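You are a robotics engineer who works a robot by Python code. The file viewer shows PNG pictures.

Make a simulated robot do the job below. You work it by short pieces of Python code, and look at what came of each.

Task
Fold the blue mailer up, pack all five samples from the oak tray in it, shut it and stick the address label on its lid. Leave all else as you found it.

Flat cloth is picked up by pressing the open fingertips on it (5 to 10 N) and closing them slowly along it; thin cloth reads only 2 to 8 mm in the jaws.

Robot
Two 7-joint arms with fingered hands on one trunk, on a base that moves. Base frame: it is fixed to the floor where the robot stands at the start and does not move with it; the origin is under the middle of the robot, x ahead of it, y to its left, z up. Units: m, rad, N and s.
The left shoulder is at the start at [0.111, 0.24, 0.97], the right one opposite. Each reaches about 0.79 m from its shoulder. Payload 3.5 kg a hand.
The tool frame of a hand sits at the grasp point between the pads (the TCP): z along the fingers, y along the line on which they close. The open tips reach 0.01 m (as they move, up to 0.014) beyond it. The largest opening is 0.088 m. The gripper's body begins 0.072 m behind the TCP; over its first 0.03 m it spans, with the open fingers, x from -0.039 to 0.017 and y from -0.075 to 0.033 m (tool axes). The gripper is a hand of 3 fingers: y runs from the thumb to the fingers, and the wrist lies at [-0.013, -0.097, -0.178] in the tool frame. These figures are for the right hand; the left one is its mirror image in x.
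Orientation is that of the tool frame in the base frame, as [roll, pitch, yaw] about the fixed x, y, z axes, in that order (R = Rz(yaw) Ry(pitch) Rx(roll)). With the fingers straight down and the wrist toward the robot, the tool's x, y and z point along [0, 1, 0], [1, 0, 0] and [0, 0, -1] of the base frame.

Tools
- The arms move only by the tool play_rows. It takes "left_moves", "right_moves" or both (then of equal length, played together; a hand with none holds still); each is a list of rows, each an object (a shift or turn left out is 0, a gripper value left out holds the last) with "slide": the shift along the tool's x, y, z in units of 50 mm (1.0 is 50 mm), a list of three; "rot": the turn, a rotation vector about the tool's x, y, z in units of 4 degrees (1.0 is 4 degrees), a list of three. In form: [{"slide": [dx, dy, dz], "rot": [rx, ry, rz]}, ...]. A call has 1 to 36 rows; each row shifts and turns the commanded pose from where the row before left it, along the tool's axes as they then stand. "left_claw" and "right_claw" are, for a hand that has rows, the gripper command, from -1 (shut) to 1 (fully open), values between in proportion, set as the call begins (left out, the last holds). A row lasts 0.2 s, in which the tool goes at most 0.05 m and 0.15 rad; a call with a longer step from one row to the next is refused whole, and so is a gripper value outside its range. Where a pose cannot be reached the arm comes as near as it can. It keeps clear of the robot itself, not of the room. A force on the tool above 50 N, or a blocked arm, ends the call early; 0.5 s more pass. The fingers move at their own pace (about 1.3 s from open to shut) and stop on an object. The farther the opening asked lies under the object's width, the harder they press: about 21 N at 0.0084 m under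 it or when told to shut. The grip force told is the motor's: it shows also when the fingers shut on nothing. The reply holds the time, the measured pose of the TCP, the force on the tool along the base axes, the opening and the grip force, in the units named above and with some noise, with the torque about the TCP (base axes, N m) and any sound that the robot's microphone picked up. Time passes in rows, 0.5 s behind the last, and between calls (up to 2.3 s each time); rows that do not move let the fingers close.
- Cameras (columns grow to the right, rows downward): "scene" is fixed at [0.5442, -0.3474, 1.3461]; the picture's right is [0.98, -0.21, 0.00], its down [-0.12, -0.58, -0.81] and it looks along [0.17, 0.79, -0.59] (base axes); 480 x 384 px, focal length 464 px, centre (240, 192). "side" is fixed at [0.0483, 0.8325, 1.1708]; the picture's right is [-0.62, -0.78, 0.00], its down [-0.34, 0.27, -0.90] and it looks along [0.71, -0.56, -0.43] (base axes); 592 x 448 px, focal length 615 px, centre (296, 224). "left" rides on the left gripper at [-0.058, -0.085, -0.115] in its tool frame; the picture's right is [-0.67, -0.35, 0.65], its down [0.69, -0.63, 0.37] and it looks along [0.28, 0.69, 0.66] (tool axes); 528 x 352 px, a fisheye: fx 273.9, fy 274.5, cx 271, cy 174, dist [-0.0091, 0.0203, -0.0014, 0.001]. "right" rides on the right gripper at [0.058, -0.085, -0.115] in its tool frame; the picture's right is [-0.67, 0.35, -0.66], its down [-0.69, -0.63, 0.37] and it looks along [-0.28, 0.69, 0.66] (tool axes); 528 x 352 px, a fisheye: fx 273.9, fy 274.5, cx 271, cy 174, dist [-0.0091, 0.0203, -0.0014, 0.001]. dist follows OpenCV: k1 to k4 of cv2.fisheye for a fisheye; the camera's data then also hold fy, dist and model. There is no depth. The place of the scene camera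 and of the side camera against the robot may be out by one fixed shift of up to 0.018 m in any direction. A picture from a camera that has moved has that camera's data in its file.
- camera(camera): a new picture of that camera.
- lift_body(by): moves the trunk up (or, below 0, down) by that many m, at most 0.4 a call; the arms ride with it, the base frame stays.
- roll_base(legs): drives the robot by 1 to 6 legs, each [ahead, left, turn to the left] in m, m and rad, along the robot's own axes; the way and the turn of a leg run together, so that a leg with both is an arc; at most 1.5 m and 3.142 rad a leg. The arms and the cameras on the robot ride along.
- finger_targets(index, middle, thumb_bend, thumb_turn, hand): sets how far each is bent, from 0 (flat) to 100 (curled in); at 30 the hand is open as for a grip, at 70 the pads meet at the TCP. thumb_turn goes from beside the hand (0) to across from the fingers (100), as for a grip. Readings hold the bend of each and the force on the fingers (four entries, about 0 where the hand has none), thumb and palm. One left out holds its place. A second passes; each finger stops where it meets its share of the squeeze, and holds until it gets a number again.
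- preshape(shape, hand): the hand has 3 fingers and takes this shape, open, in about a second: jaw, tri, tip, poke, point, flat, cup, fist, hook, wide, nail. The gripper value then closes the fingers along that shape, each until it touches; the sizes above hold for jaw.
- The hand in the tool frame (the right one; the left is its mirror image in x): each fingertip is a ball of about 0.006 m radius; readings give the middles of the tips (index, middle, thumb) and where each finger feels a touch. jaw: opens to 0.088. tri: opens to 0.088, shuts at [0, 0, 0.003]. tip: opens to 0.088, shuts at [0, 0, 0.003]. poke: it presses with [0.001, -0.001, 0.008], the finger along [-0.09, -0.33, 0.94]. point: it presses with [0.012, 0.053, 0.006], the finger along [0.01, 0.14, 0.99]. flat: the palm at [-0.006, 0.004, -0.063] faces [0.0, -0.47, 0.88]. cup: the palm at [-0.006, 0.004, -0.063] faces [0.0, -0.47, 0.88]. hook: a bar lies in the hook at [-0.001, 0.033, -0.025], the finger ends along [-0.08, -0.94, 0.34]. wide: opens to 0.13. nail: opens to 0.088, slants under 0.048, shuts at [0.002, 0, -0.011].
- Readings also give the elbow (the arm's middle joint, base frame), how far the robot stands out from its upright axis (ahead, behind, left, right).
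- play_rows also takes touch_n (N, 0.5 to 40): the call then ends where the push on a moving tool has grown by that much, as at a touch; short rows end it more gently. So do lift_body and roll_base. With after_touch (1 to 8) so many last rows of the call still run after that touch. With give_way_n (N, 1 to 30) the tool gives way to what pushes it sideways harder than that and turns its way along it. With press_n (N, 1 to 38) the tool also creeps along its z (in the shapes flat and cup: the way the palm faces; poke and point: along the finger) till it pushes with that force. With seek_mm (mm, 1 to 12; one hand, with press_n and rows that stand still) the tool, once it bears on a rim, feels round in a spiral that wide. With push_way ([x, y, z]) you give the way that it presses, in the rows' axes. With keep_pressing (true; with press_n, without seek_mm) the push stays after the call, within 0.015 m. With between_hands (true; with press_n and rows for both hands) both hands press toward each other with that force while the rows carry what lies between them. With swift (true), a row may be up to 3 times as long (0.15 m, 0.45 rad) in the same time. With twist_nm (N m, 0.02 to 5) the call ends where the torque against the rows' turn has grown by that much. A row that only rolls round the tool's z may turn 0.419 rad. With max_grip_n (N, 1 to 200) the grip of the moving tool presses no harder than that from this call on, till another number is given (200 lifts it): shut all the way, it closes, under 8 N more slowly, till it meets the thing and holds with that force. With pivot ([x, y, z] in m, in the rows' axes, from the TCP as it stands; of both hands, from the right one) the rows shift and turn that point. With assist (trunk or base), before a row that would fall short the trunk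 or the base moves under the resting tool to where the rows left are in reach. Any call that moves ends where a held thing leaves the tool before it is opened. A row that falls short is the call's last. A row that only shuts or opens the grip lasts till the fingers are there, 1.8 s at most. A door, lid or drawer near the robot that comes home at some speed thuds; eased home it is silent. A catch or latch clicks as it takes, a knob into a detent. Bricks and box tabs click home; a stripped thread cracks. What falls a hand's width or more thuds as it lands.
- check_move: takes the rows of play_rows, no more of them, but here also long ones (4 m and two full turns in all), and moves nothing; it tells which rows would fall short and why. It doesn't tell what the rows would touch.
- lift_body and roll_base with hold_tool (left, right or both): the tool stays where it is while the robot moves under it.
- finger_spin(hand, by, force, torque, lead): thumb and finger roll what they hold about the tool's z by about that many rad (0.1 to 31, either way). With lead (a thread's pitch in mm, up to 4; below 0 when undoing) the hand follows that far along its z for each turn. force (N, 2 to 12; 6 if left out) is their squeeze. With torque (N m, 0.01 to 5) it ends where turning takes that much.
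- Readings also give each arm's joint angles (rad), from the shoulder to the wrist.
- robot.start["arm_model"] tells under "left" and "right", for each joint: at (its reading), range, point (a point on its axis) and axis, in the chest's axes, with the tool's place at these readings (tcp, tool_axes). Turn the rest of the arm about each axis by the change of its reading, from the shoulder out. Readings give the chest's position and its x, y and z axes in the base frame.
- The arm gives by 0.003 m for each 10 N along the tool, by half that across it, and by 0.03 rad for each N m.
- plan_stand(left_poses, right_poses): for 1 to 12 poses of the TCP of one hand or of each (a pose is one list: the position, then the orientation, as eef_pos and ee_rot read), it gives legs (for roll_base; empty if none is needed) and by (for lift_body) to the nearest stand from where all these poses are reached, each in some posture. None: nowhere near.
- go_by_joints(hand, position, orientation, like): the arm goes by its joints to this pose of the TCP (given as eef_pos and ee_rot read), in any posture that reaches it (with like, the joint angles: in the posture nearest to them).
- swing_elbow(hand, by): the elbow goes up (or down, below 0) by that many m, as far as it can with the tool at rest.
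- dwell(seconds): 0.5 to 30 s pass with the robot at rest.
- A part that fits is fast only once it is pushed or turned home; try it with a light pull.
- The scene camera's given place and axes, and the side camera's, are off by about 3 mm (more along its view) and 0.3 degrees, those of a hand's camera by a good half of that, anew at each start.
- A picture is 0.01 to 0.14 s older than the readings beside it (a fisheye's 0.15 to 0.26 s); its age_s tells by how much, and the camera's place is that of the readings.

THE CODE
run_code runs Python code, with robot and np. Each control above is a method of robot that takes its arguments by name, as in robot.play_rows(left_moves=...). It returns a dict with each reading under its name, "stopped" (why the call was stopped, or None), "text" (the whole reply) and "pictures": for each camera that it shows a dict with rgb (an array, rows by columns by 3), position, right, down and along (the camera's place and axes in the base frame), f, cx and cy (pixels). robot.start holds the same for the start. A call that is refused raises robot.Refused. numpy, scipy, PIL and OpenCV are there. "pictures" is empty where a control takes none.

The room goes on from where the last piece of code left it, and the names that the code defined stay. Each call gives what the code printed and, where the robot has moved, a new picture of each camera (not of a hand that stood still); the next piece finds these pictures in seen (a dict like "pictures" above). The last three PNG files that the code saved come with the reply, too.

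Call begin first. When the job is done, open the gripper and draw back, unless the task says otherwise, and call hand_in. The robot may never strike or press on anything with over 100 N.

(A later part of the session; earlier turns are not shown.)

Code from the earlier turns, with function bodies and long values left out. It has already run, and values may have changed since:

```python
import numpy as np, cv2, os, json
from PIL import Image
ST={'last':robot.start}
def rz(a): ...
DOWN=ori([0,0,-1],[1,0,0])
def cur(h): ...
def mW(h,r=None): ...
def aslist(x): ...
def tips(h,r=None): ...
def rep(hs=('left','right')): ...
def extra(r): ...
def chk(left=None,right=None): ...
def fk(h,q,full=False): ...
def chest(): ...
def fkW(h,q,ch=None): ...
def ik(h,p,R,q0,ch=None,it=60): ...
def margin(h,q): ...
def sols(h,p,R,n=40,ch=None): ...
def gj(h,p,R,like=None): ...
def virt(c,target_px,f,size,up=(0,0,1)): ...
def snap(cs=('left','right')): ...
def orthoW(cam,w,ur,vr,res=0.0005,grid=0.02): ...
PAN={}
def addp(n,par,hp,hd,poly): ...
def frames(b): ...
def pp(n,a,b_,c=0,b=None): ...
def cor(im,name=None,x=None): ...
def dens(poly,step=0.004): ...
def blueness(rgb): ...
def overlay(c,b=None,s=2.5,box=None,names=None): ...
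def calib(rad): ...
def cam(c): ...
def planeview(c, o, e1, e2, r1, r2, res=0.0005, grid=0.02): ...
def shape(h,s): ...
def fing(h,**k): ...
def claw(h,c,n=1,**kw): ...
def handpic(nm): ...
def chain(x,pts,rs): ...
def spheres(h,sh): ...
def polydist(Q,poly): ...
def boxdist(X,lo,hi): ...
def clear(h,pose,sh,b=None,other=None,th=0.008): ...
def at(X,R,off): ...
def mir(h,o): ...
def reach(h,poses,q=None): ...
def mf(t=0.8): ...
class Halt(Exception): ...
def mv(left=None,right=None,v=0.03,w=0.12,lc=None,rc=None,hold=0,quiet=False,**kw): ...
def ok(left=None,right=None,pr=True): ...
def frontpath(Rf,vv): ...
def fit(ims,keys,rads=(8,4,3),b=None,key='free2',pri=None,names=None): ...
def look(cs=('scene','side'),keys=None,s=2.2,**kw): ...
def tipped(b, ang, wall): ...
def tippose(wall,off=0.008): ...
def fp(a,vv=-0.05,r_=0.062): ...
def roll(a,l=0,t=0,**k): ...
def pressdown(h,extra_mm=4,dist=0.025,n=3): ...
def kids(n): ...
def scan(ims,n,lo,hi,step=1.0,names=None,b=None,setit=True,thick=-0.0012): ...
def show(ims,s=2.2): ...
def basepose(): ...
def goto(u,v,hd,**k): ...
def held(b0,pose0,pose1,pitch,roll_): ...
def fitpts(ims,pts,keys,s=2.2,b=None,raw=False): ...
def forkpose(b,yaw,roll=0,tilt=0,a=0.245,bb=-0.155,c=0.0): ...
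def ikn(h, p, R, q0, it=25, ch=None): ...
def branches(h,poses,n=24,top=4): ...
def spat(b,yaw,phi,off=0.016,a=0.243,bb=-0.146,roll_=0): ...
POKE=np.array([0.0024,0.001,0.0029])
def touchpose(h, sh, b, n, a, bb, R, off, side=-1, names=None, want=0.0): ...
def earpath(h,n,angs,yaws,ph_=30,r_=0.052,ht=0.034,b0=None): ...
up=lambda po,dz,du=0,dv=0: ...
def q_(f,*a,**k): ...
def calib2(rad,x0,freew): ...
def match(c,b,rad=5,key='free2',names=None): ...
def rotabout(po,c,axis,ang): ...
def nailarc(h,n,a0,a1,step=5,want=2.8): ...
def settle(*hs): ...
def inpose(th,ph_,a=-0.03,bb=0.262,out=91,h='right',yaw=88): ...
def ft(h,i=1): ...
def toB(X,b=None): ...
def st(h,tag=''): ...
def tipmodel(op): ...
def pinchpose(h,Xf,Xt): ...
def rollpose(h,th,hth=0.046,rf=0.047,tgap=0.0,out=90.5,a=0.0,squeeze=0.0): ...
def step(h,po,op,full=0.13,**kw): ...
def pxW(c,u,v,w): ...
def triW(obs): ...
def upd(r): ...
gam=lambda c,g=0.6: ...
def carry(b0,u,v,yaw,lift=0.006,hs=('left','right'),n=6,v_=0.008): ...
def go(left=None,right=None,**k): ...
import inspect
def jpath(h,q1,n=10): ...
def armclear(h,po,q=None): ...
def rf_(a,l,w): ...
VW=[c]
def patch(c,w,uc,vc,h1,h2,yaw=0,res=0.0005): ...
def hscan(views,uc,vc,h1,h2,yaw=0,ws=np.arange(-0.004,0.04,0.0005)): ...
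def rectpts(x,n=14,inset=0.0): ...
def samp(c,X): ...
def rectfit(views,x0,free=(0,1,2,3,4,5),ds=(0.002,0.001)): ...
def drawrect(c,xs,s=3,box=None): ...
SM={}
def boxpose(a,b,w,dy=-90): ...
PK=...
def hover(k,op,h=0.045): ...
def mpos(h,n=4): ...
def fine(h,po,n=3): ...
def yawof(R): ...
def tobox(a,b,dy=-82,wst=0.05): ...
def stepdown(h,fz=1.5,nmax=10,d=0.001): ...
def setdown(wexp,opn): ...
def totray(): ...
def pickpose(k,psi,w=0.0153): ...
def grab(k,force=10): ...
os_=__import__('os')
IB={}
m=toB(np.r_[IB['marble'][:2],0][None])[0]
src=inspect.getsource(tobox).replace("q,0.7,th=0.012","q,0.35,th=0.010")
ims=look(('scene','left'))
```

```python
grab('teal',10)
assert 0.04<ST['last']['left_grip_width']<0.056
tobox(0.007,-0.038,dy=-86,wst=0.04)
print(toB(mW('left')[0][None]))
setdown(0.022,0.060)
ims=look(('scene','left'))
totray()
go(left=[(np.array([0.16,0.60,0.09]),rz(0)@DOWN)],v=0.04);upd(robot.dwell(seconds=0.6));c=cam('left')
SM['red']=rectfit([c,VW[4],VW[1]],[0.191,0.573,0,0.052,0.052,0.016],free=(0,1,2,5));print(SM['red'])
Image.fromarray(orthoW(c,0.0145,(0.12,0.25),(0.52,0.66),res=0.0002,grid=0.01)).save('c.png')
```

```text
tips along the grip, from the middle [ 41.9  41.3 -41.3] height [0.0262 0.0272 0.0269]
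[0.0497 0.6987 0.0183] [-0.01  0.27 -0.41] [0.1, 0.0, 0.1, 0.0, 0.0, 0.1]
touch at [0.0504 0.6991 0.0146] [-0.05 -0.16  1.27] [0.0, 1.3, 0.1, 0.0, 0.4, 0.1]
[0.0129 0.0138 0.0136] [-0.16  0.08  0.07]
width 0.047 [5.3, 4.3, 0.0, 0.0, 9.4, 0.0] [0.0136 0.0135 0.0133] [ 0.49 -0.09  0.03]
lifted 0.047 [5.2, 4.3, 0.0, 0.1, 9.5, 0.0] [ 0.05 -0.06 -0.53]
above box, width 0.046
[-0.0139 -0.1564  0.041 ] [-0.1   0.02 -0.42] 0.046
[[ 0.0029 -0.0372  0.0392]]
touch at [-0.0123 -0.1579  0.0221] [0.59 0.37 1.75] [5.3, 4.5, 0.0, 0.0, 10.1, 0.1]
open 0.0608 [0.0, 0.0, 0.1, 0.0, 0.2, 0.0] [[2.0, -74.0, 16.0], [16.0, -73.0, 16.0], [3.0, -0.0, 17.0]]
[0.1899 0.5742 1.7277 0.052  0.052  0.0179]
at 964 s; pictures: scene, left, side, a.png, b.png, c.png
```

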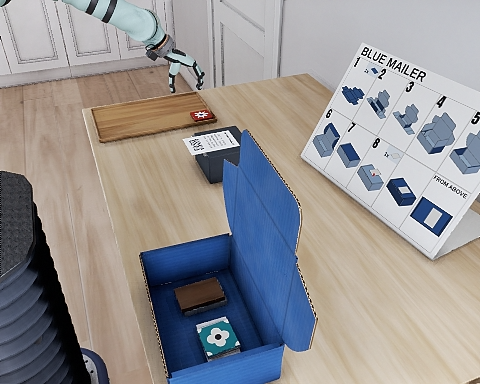

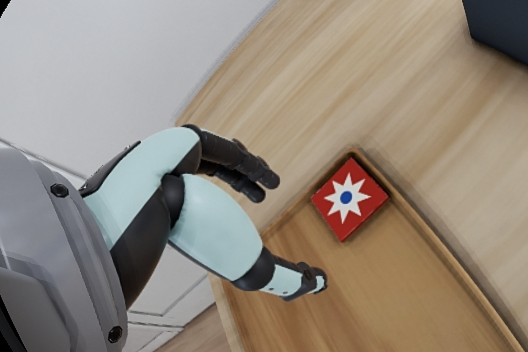

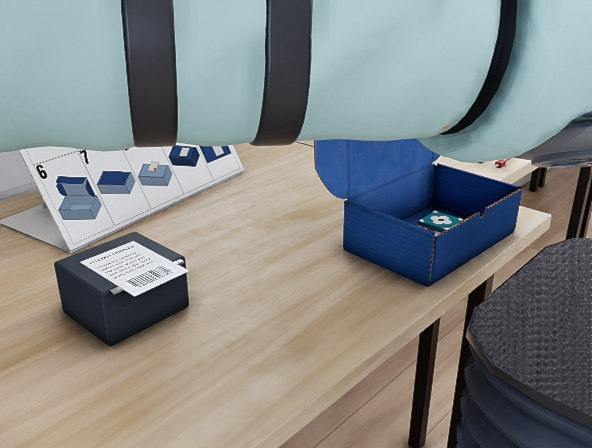

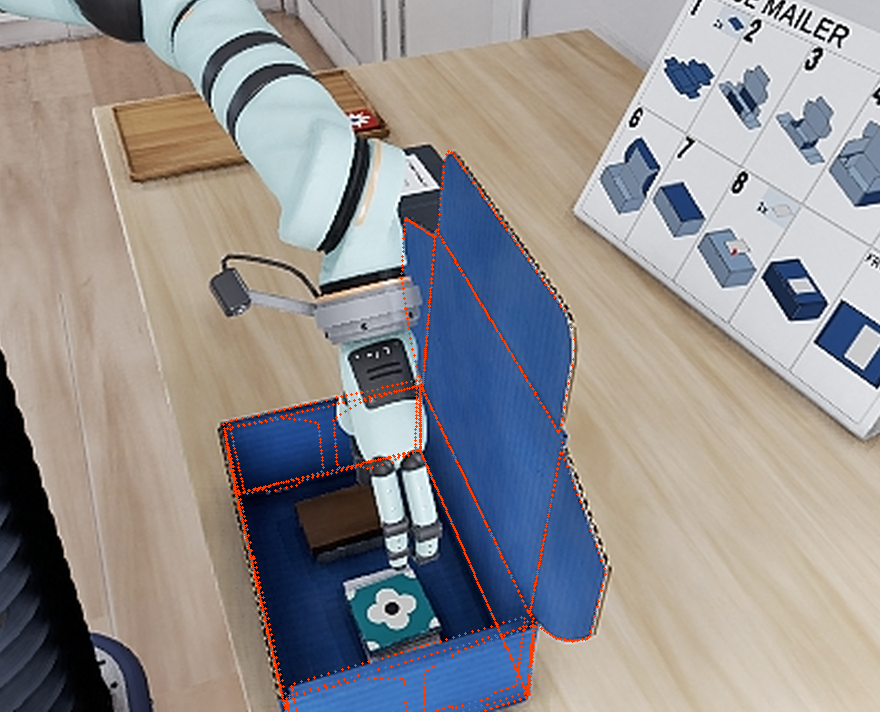

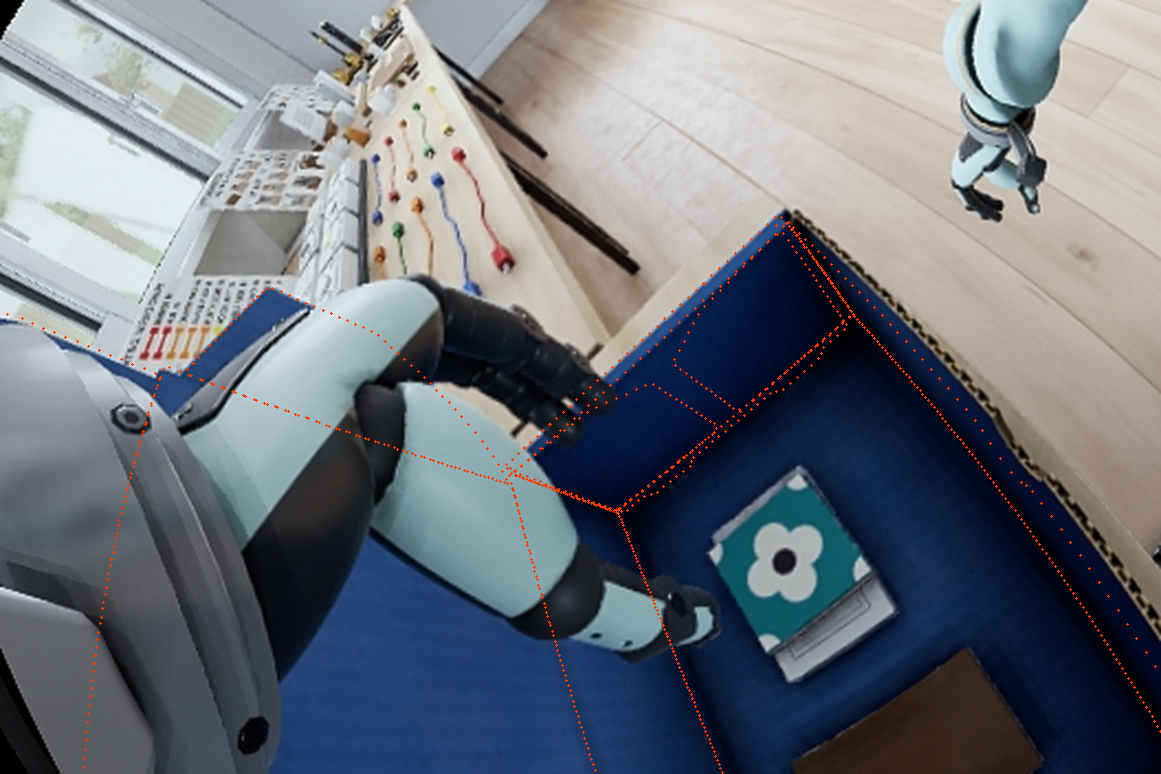

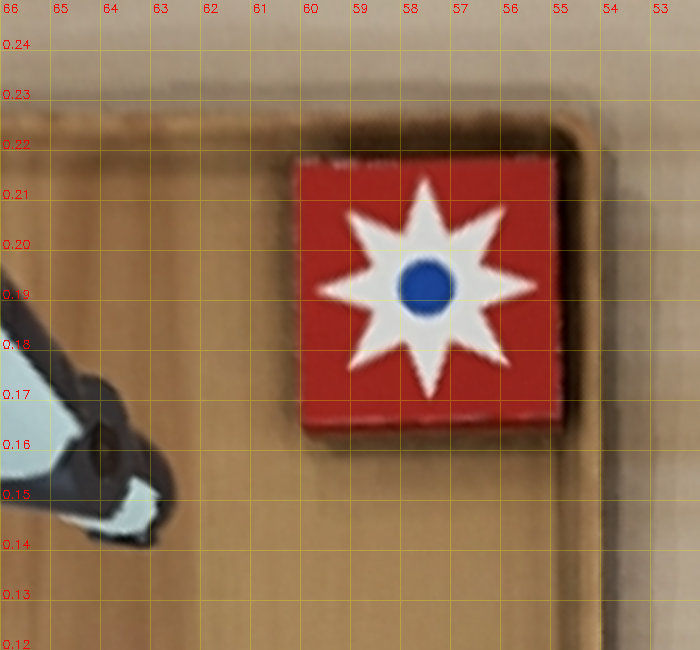

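```python
shape('left','poke');print(ST['last']['left_fingertips'],POKE)
Rk=rz(10)@DOWN
T0=at(np.array([0.189,0.576,0.016]),Rk,mir('left',POKE))
go(left=[up(T0,0.03)],v=0.02);fine('left',up(T0,0.005),1)
assert stepdown('left',1.8,12)
p,R=cur('left');print(tips('left'))
d=np.array([-0.7,0.7,0])
for k in range(1,4):
    go(left=(p+d*0.005*k,R),v=0.002);print(mW('left')[0],mf(0.5)['left'],ST['last']['left_finger forces'])
c=cam('left');Image.fromarray(orthoW(c,0.0145,(0.10,0.25),(0.52,0.68),res=0.0002,grid=0.01)).save('a.png')
```

```text
[[-0.0016, 0.0044, 0.0044], [0.0083, -0.001, -0.0384], [-0.0104, 0.0001, -0.0317]] [0.0024 0.001  0.0029]
touch at [0.1899 0.5775 0.0236] [0.9  0.85 4.75] [4.2, 0.1, 0.1, 0.0, 0.0, 0.0]
[[0.1889 0.5755 0.0222]
 [0.1855 0.5853 0.064 ]
 [0.1896 0.5716 0.0578]]
[0.1869 0.5795 0.0238] [-0.19 -1.14  4.06] [4.3, 0.1, 0.0, 0.0, 0.0, 0.0]
[0.1852 0.5835 0.0238] [ 0.15 -1.13  3.09] [3.1, 0.1, 0.0, 0.1, 0.0, 0.1]
[0.182  0.5873 0.0238] [ 0.9  -0.41  3.79] [4.4, 0.0, 0.0, 0.0, 0.0, 0.1]
at 974 s; pictures: scene, left, side, a.png
```

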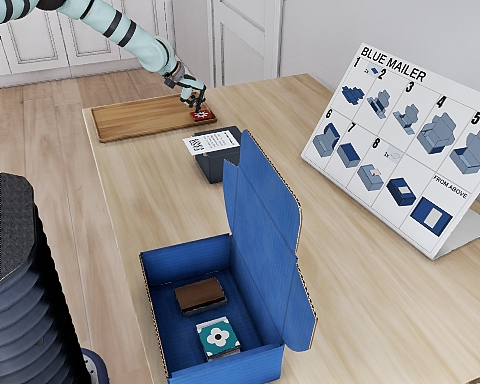

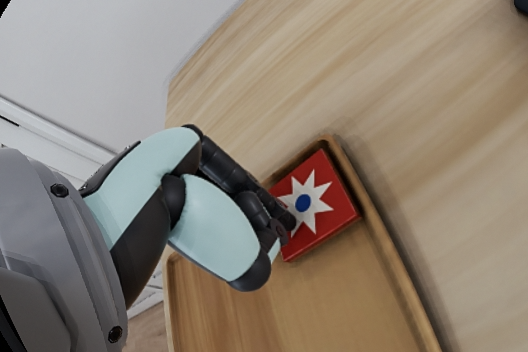

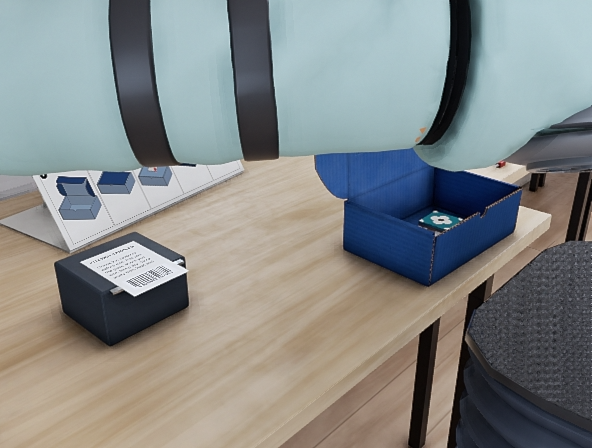

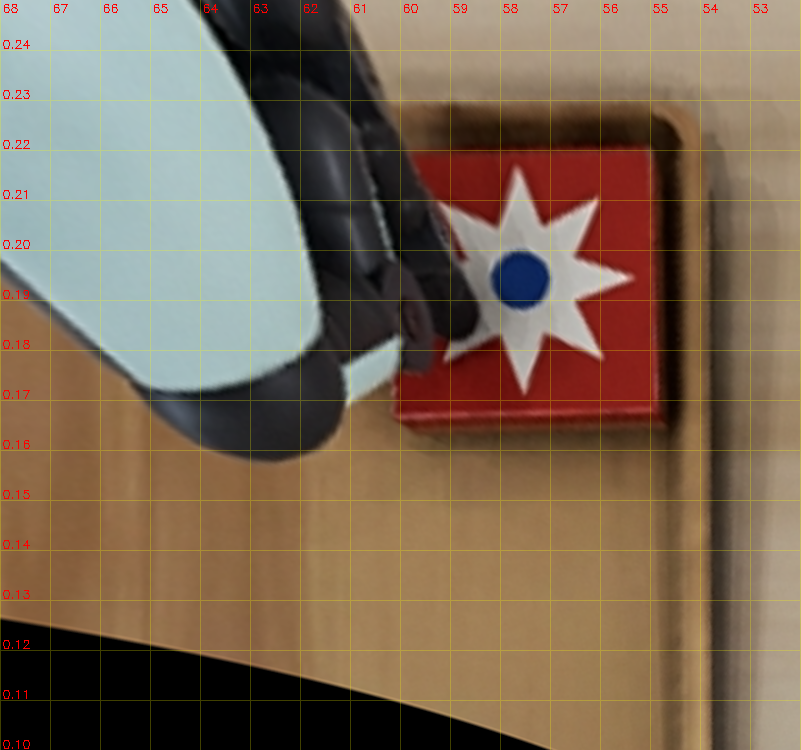

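```python
go(left=up(cur('left'),0.012),v=0.005)
Rk=rz(0)@DOWN;off=ft('left',0)
def tipgo(X,v=0.004,R=None,i=0,h='left'):
    R=Rk if R is None else R;go(**{h:at(np.array(X,float),R,ft(h,i))},v=v)
tipgo([0.226,0.574,0.032],0.015);fine('left',at(np.array([0.226,0.574,0.024]),Rk,ft('left',0)),1);print(tips('left')[0])
assert stepdown('left',1.0,9);print(tips('left')[0])
p,R=cur('left')
for du,dw in[(-0.003,0),(-0.006,0),(-0.009,-0.001),(-0.012,-0.003),(-0.016,-0.005)]:
    go(left=(p+[du,0,dw],R),v=0.002);f=mf(0.5)['left'];print(tips('left')[0],f,ST['last']['left_finger forces'][0])
    if np.linalg.norm(f)>7: break
c=cam('left');Image.fromarray(orthoW(c,0.0155,(0.10,0.25),(0.52,0.68),res=0.0002,grid=0.01)).save('a.png')
```

```text
[0.2261 0.5746 0.0237]
touch at [0.2252 0.5763 0.022 ] [-0.63  0.74  3.92] [4.3, 0.0, 0.1, 0.1, 0.0, 0.0]
[0.2253 0.5742 0.0203]
[0.2257 0.574  0.0199] [-0.   -0.98  4.59] 4.9
[0.2207 0.5737 0.0147] [ 0.36 -0.01 -0.34] 0.0
[0.2194 0.5749 0.0141] [ 0.36 -0.09 -0.12] 0.3
[0.213  0.5758 0.012 ] [ 0.09 -0.07  0.1 ] 0.2
[0.2095 0.5749 0.0112] [ 1.73 -0.68  4.79] 5.2
at 990 s; pictures: scene, left, side, a.png
```

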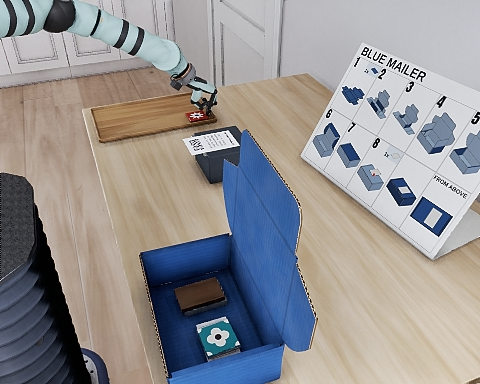

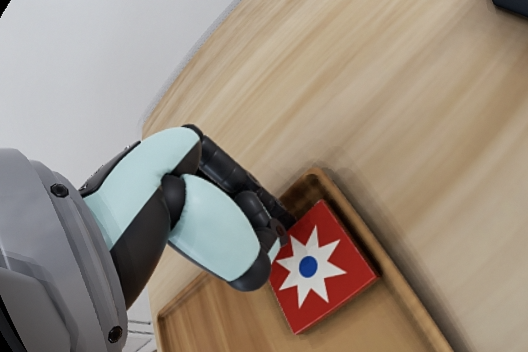

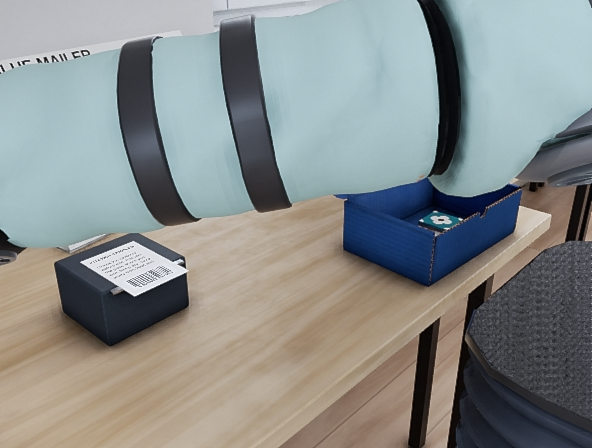

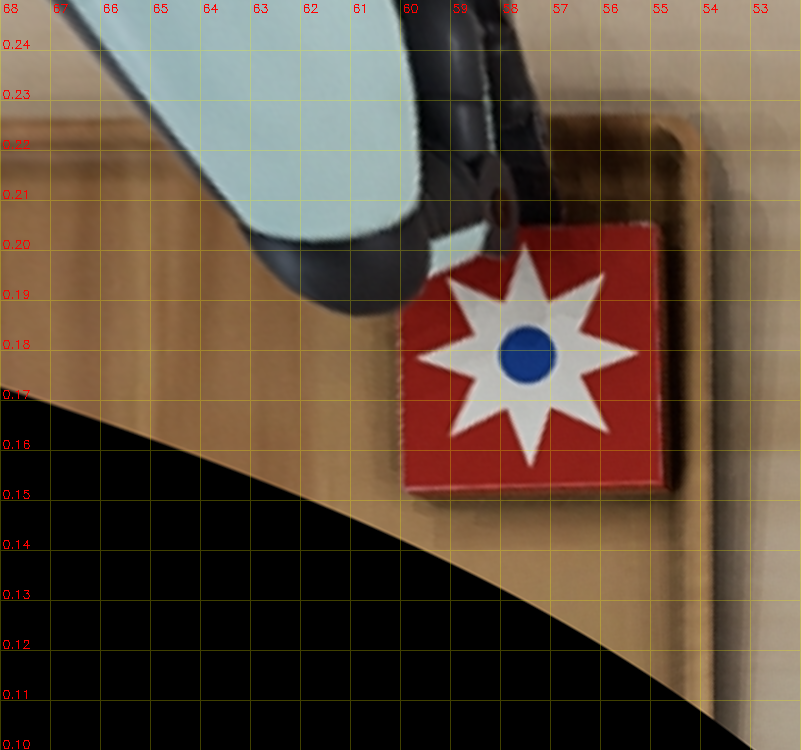

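```python
p,R=cur('left')
go(left=[(p+[0,0,0.003],R),(p+[-0.03,0.002,0.003],R)],v=0.003);print(tips('left')[0],mf(0.5)['left'])
go(left=[up(cur('left'),0.0,0.004),up(cur('left'),0.06,0.004)],v=0.012)
shape('left','jaw');go(left=[(np.array([0.13,0.62,0.09]),DOWN)],v=0.02);upd(robot.dwell(seconds=0.6));c=cam('left')
SM['red']=rectfit([c],[0.150,0.574,1.5,0.052,0.052,0.0165],free=(0,1,2),ds=(0.004,0.002,0.001));print(SM['red'])
Image.fromarray(drawrect(c,[SM['red']],3,(180,60,528,352))).save('c.png')
PK['red']=pickpose('red',SM['red'][2])
c,x=hover('red',0.07)
```

```text
[0.179  0.5764 0.0143] [ 0.05 -0.29 -0.5 ]
[0.1473 0.5755 5.0234 0.052  0.052  0.0165]
red model [0.1473 0.5755 5.0234] refit [0.1464 0.5724 4.5652] width 0.072 [0.1469 0.5747 0.0598]
at 1000 s; pictures: scene, left, side, c.png, a.png
```

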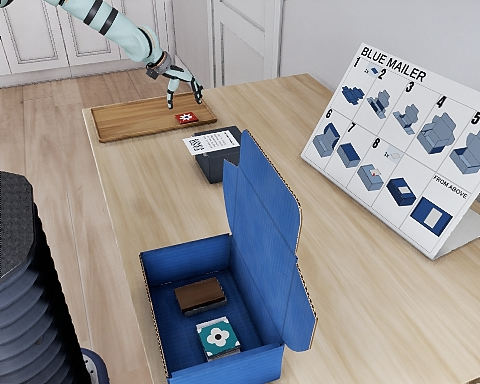

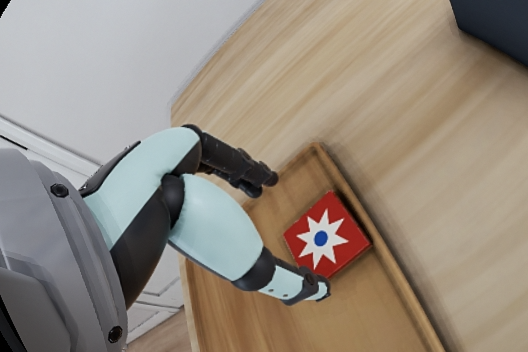

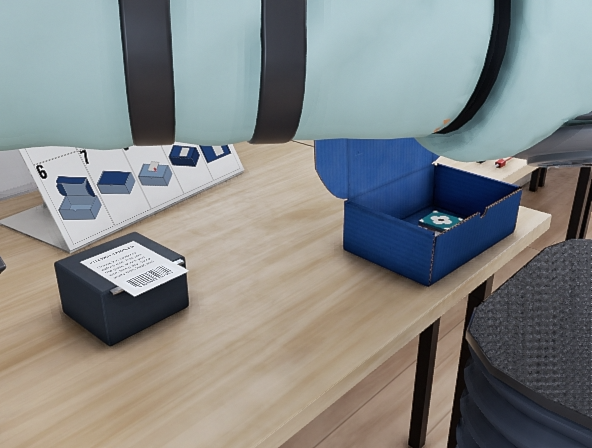

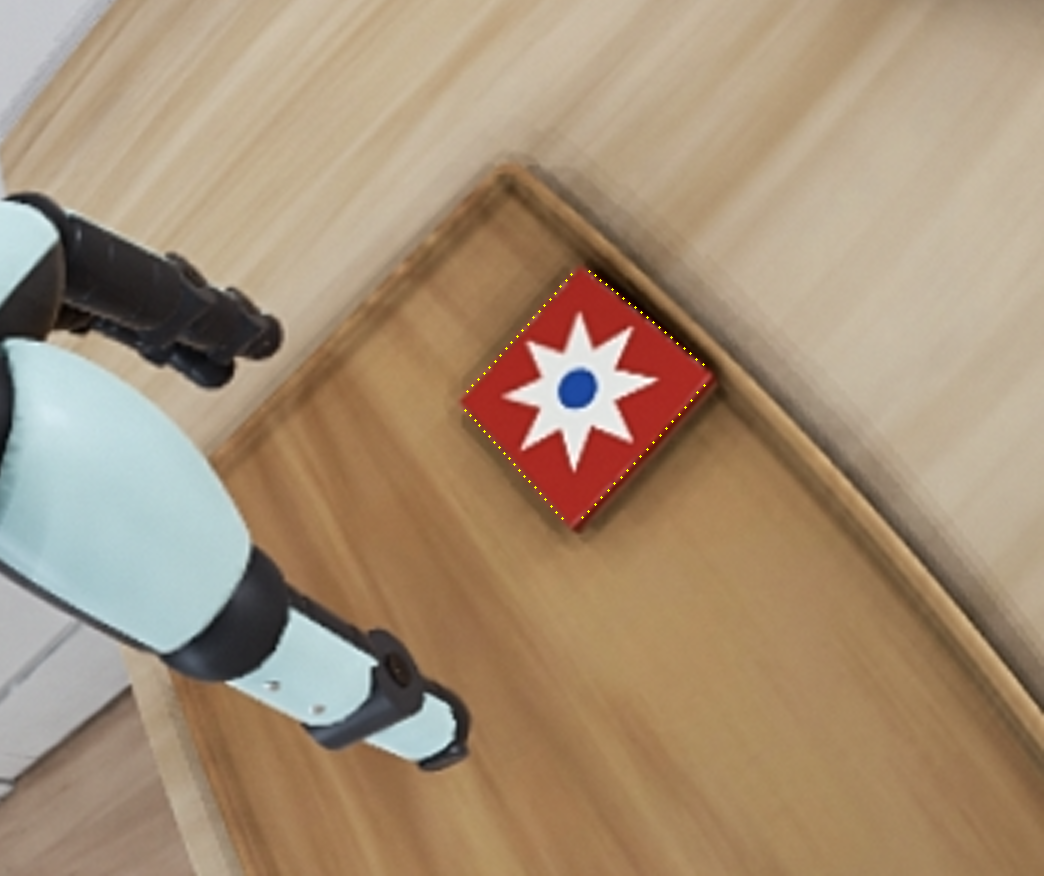

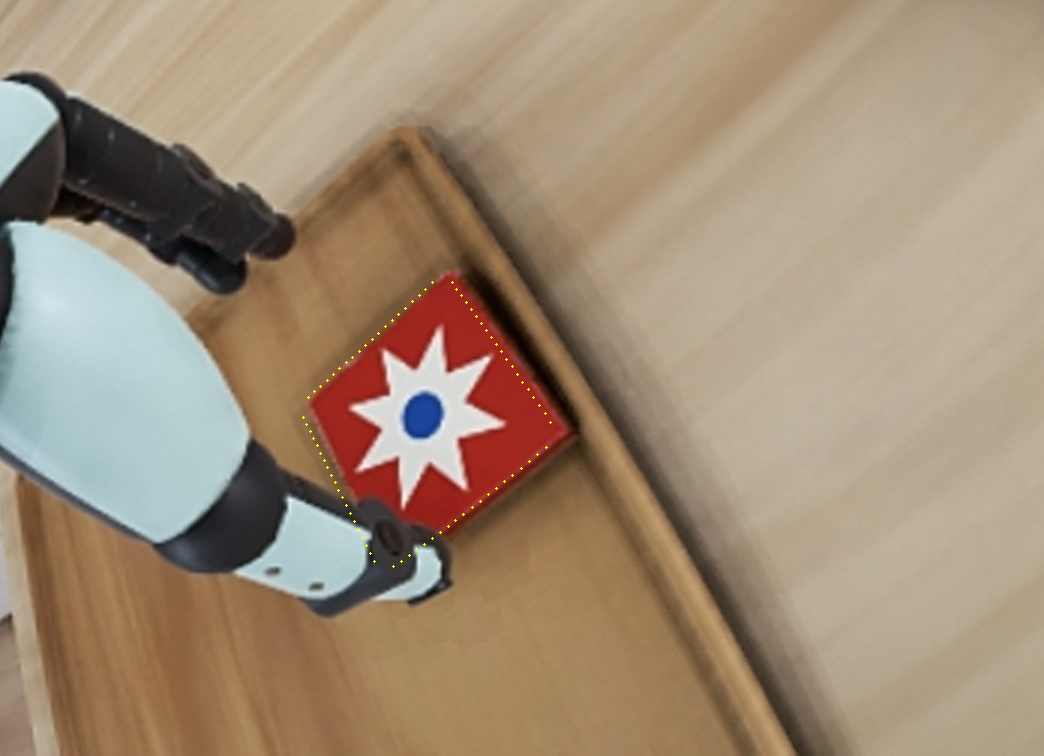

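```python
SM['red'][:3]=[0.1468,0.574,4.8];PK['red']=pickpose('red',4.8)
grab('red',10)
assert 0.04<ST['last']['left_grip_width']<0.056
go(left=[up(cur('left'),0.03,-0.06,0.0)],v=0.015)
tobox(0.007,-0.038,dy=-86,wst=0.05)
print(toB(mW('left')[0][None]))
setdown(0.033,0.061)
ims=look(('scene','left'))
```

```text
tips along the grip, from the middle [ 38.4  41.6 -39.9] height [0.0267 0.0283 0.0271]
[0.1476 0.5729 0.0193] [ 0.2  -0.25 -0.22] [0.0, 0.0, 0.0, 0.1, 0.0, 0.0]
touch at [0.1478 0.5733 0.0156] [ 0.11 -0.01  1.02] [0.0, 0.9, 0.0, 0.1, 0.3, 0.0]
[0.0133 0.0134 0.0122] [-0.11 -0.3   0.37]
width 0.0464 [6.1, 3.4, 0.0, 0.0, 10.9, 0.1] [0.0133 0.0127 0.0127] [ 0.11 -0.3   0.96]
lifted 0.0464 [6.1, 3.4, 0.1, 0.0, 9.4, 0.0] [-0.18 -0.55 -0.19]
above box, width 0.0453
[-0.0151 -0.1573  0.0511] [ 0.18 -0.05 -0.75] 0.0453
[[ 0.0017 -0.038   0.049 ]]
touch at [-0.0143 -0.1562  0.0297] [ 0.06 -0.28  1.74] [5.9, 3.6, 0.1, 0.0, 10.0, 0.1]
open 0.06 [0.1, 0.0, 0.0, 0.1, 0.1, 0.1] [[1.0, -73.0, 25.0], [16.0, -72.0, 26.0], [1.0, 0.0, 24.0]]
at 1040 s; pictures: scene, left, side, a.png, b.png
```

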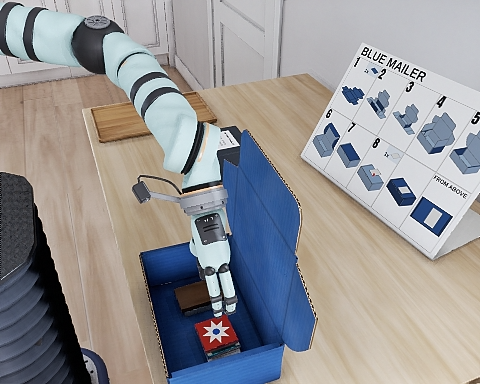

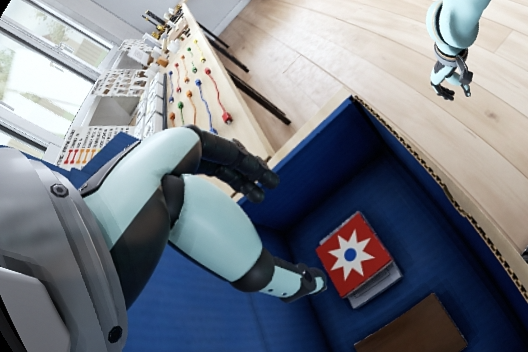

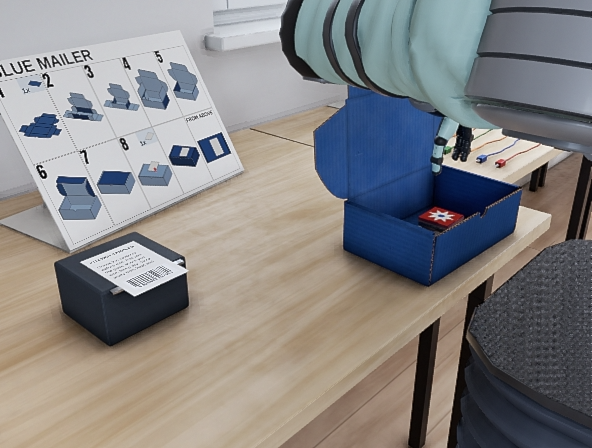

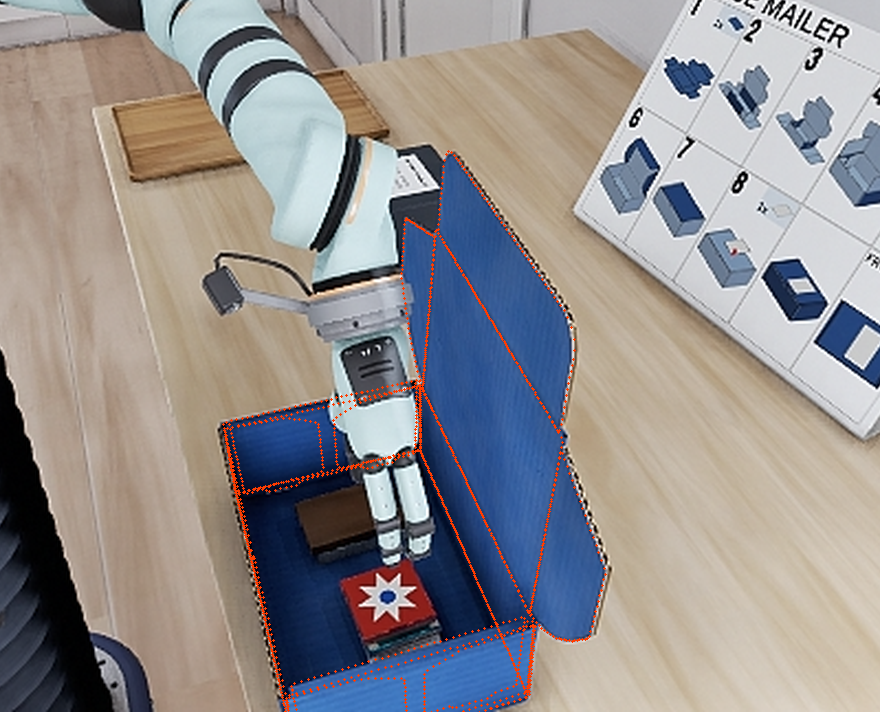

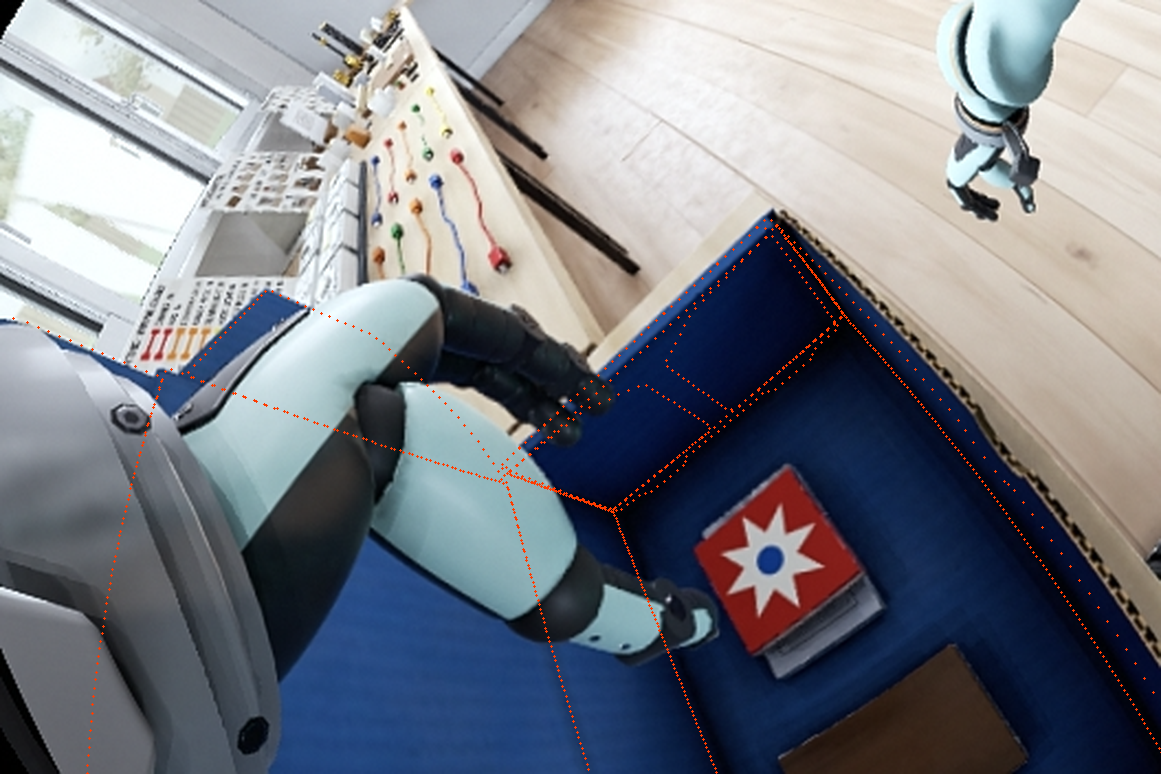

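```python
go(left=[(np.array([-0.04,0.10,0.14]),rz(-60)@DOWN),(np.array([-0.02,0.42,0.17]),rz(-15)@DOWN)],v=0.04)
for n in('lid','tuck','wingL','back','front','inL'): print(n,PAN[n]['hp'],PAN[n]['hd'],np.round(PAN[n]['poly'],4).tolist())
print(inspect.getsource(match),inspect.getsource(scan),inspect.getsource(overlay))
ims=look(('scene','side'),keys=['u','v','yaw','lid','wingL','wingR','tuck'],rads=(6,4,3),names=['tuck','wingL','wingR','lid'])
```

```text
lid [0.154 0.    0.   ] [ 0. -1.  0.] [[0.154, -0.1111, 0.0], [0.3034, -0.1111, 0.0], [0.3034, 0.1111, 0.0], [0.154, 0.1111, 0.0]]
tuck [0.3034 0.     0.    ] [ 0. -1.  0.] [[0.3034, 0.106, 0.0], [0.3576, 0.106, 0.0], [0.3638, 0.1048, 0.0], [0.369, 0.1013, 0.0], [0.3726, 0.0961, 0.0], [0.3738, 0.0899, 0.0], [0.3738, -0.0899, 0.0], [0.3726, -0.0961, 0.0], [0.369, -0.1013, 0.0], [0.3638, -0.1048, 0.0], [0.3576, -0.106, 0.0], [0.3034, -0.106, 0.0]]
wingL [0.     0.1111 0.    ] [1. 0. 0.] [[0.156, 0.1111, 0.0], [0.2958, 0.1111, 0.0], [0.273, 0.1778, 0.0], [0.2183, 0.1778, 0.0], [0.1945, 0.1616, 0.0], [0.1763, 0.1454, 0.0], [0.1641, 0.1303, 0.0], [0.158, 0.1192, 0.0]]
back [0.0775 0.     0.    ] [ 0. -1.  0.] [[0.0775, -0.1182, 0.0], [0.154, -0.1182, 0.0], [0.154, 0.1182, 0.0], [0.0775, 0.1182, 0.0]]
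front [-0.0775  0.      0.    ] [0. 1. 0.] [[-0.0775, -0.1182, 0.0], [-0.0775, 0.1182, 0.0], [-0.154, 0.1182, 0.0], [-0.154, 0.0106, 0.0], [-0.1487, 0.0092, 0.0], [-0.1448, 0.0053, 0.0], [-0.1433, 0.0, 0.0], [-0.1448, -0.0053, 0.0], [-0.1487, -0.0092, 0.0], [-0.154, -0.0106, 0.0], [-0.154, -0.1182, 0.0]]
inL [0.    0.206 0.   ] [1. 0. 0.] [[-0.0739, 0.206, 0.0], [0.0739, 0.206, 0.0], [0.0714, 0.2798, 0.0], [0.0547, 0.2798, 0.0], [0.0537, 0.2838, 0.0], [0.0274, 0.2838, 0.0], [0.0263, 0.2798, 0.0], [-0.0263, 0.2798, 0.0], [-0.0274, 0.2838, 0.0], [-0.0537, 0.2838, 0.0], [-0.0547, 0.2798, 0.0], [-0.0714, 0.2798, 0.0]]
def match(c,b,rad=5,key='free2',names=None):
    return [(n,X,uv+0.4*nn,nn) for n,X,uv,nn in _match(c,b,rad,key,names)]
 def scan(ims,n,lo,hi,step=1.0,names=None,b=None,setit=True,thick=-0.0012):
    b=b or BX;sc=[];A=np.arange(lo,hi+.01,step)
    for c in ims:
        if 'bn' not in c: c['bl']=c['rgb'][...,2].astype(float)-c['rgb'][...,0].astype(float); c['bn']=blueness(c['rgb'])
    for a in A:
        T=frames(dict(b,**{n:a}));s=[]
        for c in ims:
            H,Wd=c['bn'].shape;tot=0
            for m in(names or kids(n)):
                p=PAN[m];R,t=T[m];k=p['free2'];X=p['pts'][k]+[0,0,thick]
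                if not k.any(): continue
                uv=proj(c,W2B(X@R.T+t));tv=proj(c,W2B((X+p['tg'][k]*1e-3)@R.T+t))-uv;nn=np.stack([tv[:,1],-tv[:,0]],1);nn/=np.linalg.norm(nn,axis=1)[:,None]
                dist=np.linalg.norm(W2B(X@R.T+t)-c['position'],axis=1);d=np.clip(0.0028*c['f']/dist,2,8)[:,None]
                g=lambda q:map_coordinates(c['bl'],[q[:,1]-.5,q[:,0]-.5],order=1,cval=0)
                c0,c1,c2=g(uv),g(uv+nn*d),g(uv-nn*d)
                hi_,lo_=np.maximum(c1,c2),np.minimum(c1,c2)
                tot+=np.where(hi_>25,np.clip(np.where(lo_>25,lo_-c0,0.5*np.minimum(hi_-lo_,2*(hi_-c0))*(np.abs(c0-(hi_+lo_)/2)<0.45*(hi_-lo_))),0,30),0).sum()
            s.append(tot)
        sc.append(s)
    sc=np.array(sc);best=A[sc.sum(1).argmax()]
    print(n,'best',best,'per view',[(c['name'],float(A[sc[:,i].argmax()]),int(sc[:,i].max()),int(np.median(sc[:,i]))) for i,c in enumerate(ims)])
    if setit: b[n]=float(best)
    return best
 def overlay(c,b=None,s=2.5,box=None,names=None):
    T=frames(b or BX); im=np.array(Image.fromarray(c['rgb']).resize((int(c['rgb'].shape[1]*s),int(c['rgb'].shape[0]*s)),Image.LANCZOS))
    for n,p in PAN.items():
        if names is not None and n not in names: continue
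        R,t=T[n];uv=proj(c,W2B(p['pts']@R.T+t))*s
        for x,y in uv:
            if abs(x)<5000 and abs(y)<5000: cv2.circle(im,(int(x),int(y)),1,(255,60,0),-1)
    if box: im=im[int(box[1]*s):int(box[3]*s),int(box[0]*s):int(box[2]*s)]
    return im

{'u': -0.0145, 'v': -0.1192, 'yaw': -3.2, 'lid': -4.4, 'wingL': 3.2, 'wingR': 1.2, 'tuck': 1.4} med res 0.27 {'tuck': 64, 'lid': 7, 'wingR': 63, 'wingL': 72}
at 1045 s; pictures: scene, left, side, a.png, b.png
```

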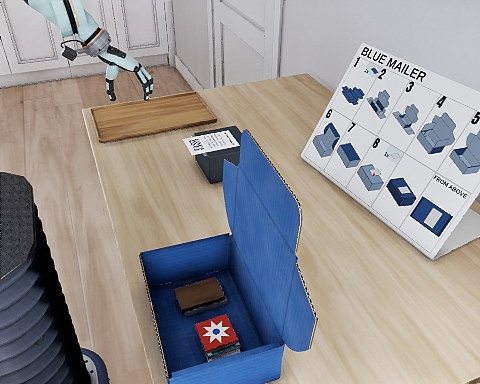

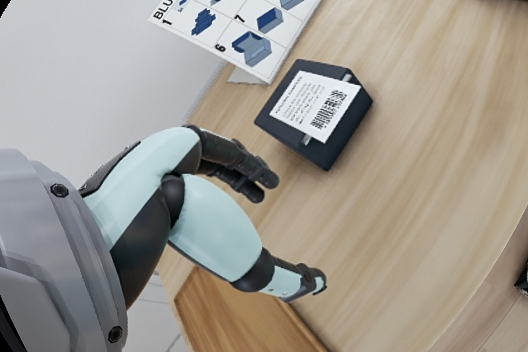

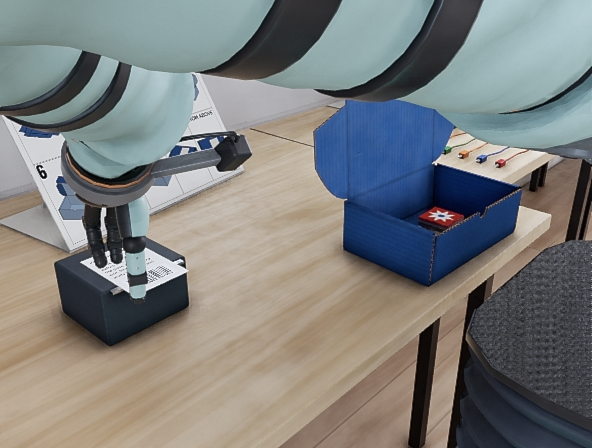

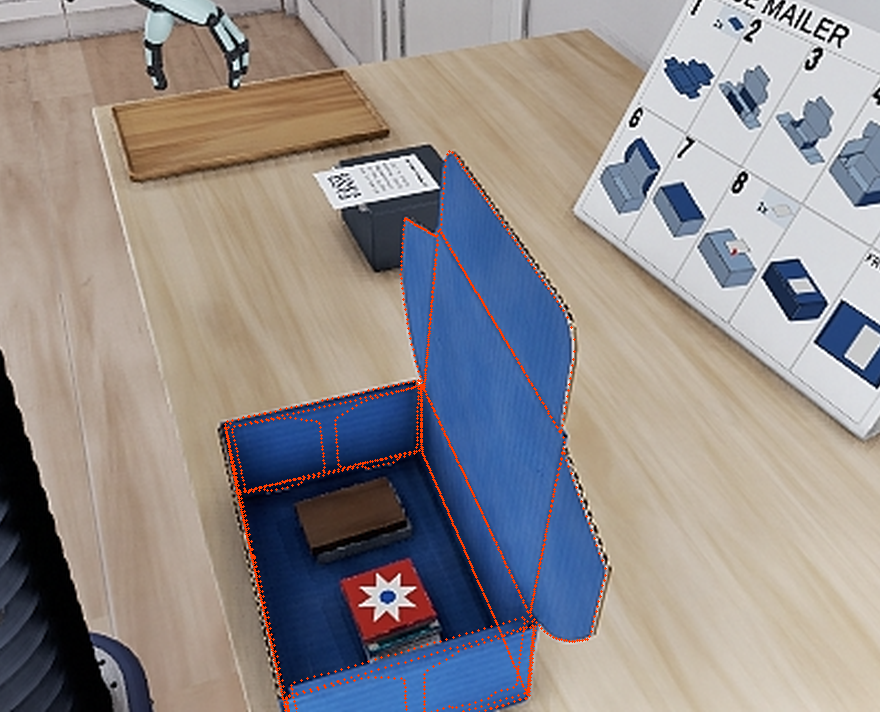

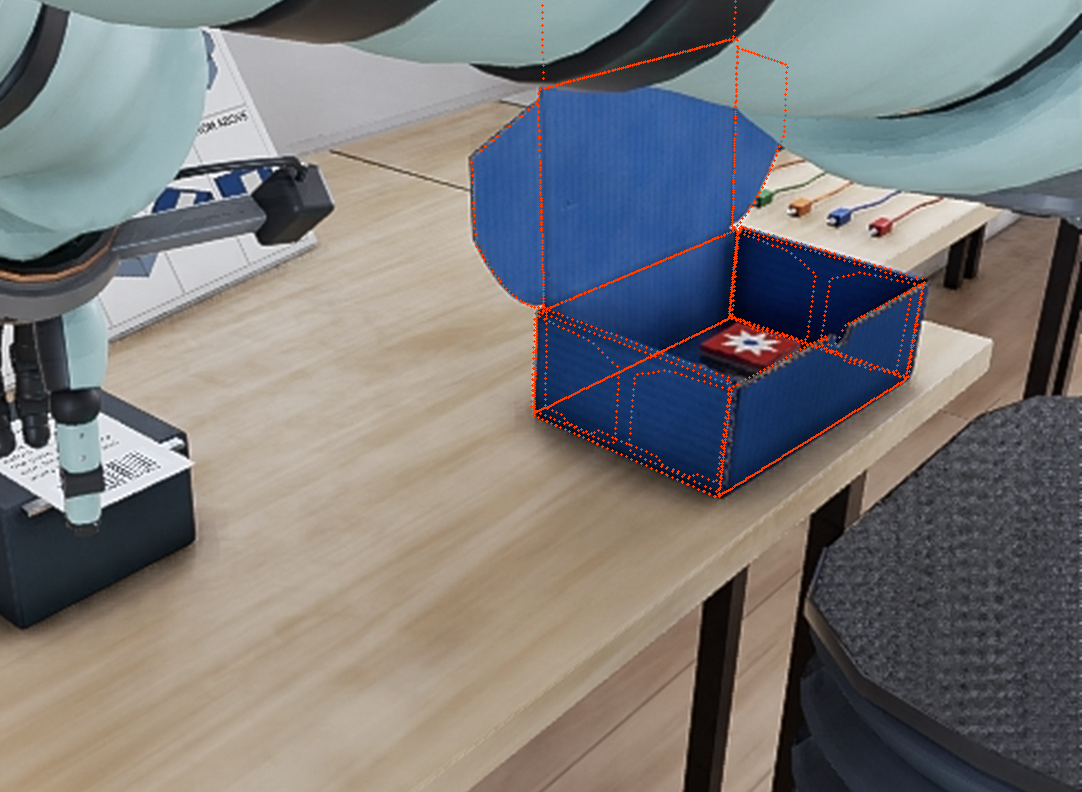

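```python
goto(-0.80,-0.12,-3)
q1,e=ik('right',rf_(0.46,-0.33,0.20),rz(7)@DOWN,[0.586,1.134,-0.113,1.984,1.529,-1.66,0.923]);print(np.round(q1,2),e);jpath('right',q1,6)
gj('right',rf_(0.46,-0.33,0.20),rz(7)@DOWN,like=q1)
r=upd(robot.lift_body(by=0.07));settle()
print(cur('left')[0],cur('right')[0],ST['last']['chest position'],ST['last']['trunk travel left (down, up)'],fkW('left',ST['last']['left_joint angles'])[2][1])
ims=look(('scene','side'),keys=['u','v','yaw','lid','wingL','wingR','tuck'],rads=(6,4,3),names=['tuck','wingL','wingR','lid'])
```

```text
base at [-0.7892 -0.1173] heading -2.9 None []
[ 0.36  1.24  0.04  2.2   1.56 -1.63  1.02] 0.0002719001181515947
   0.0 tcp [-0.71 -0.62 -0.28] elbow [-0.87 -0.48  0.14] wrist [-0.72 -0.59 -0.08]
   0.2 tcp [-0.57 -0.64 -0.22] elbow [-0.83 -0.52  0.14] wrist [-0.62 -0.62 -0.02]
   0.3 tcp [-0.46 -0.63 -0.13] elbow [-0.79 -0.55  0.15] wrist [-0.53 -0.62  0.06]
   0.5 tcp [-0.38 -0.6  -0.04] elbow [-0.76 -0.58  0.18] wrist [-0.47 -0.61  0.14]
   0.7 tcp [-0.34 -0.56  0.05] elbow [-0.72 -0.61  0.21] wrist [-0.44 -0.58  0.23]
   0.8 tcp [-0.33 -0.51  0.14] elbow [-0.69 -0.63  0.24] wrist [-0.43 -0.54  0.31]
   1.0 tcp [-0.35 -0.47  0.2 ] elbow [-0.67 -0.64  0.28] wrist [-0.44 -0.49  0.38]
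[] q [0.351, 1.297, 0.012, 2.208, 1.555, -1.557, 1.016] want [ 0.36  1.24  0.04  2.2   1.56 -1.63  1.02] e 0.0003
  r p [-0.3453 -0.4703  0.1996] err [ 0.9 -0.4 -0.4] rot err 0.2 F [ 0.3 -0.2  0.4] w 0.0307 gf 0.0 ff [0.0, 0.1, 0.1, 0.0, 0.0, 0.0]
[-0.3536  0.1622  0.2429] [-0.3455 -0.4697  0.2697] [-0.1678, 0.0003, 1.1773] [-0.254, 0.2] [-0.7201  0.1173  0.4611]
{'u': -0.0143, 'v': -0.12, 'yaw': -2.8, 'lid': -4.0, 'wingL': 1.9, 'wingR': 1.8, 'tuck': 0.4} med res 0.30 {'tuck': 143, 'lid': 8, 'wingR': 90, 'wingL': 72}
at 1051 s; pictures: scene, right, left, side, a.png, b.png
```

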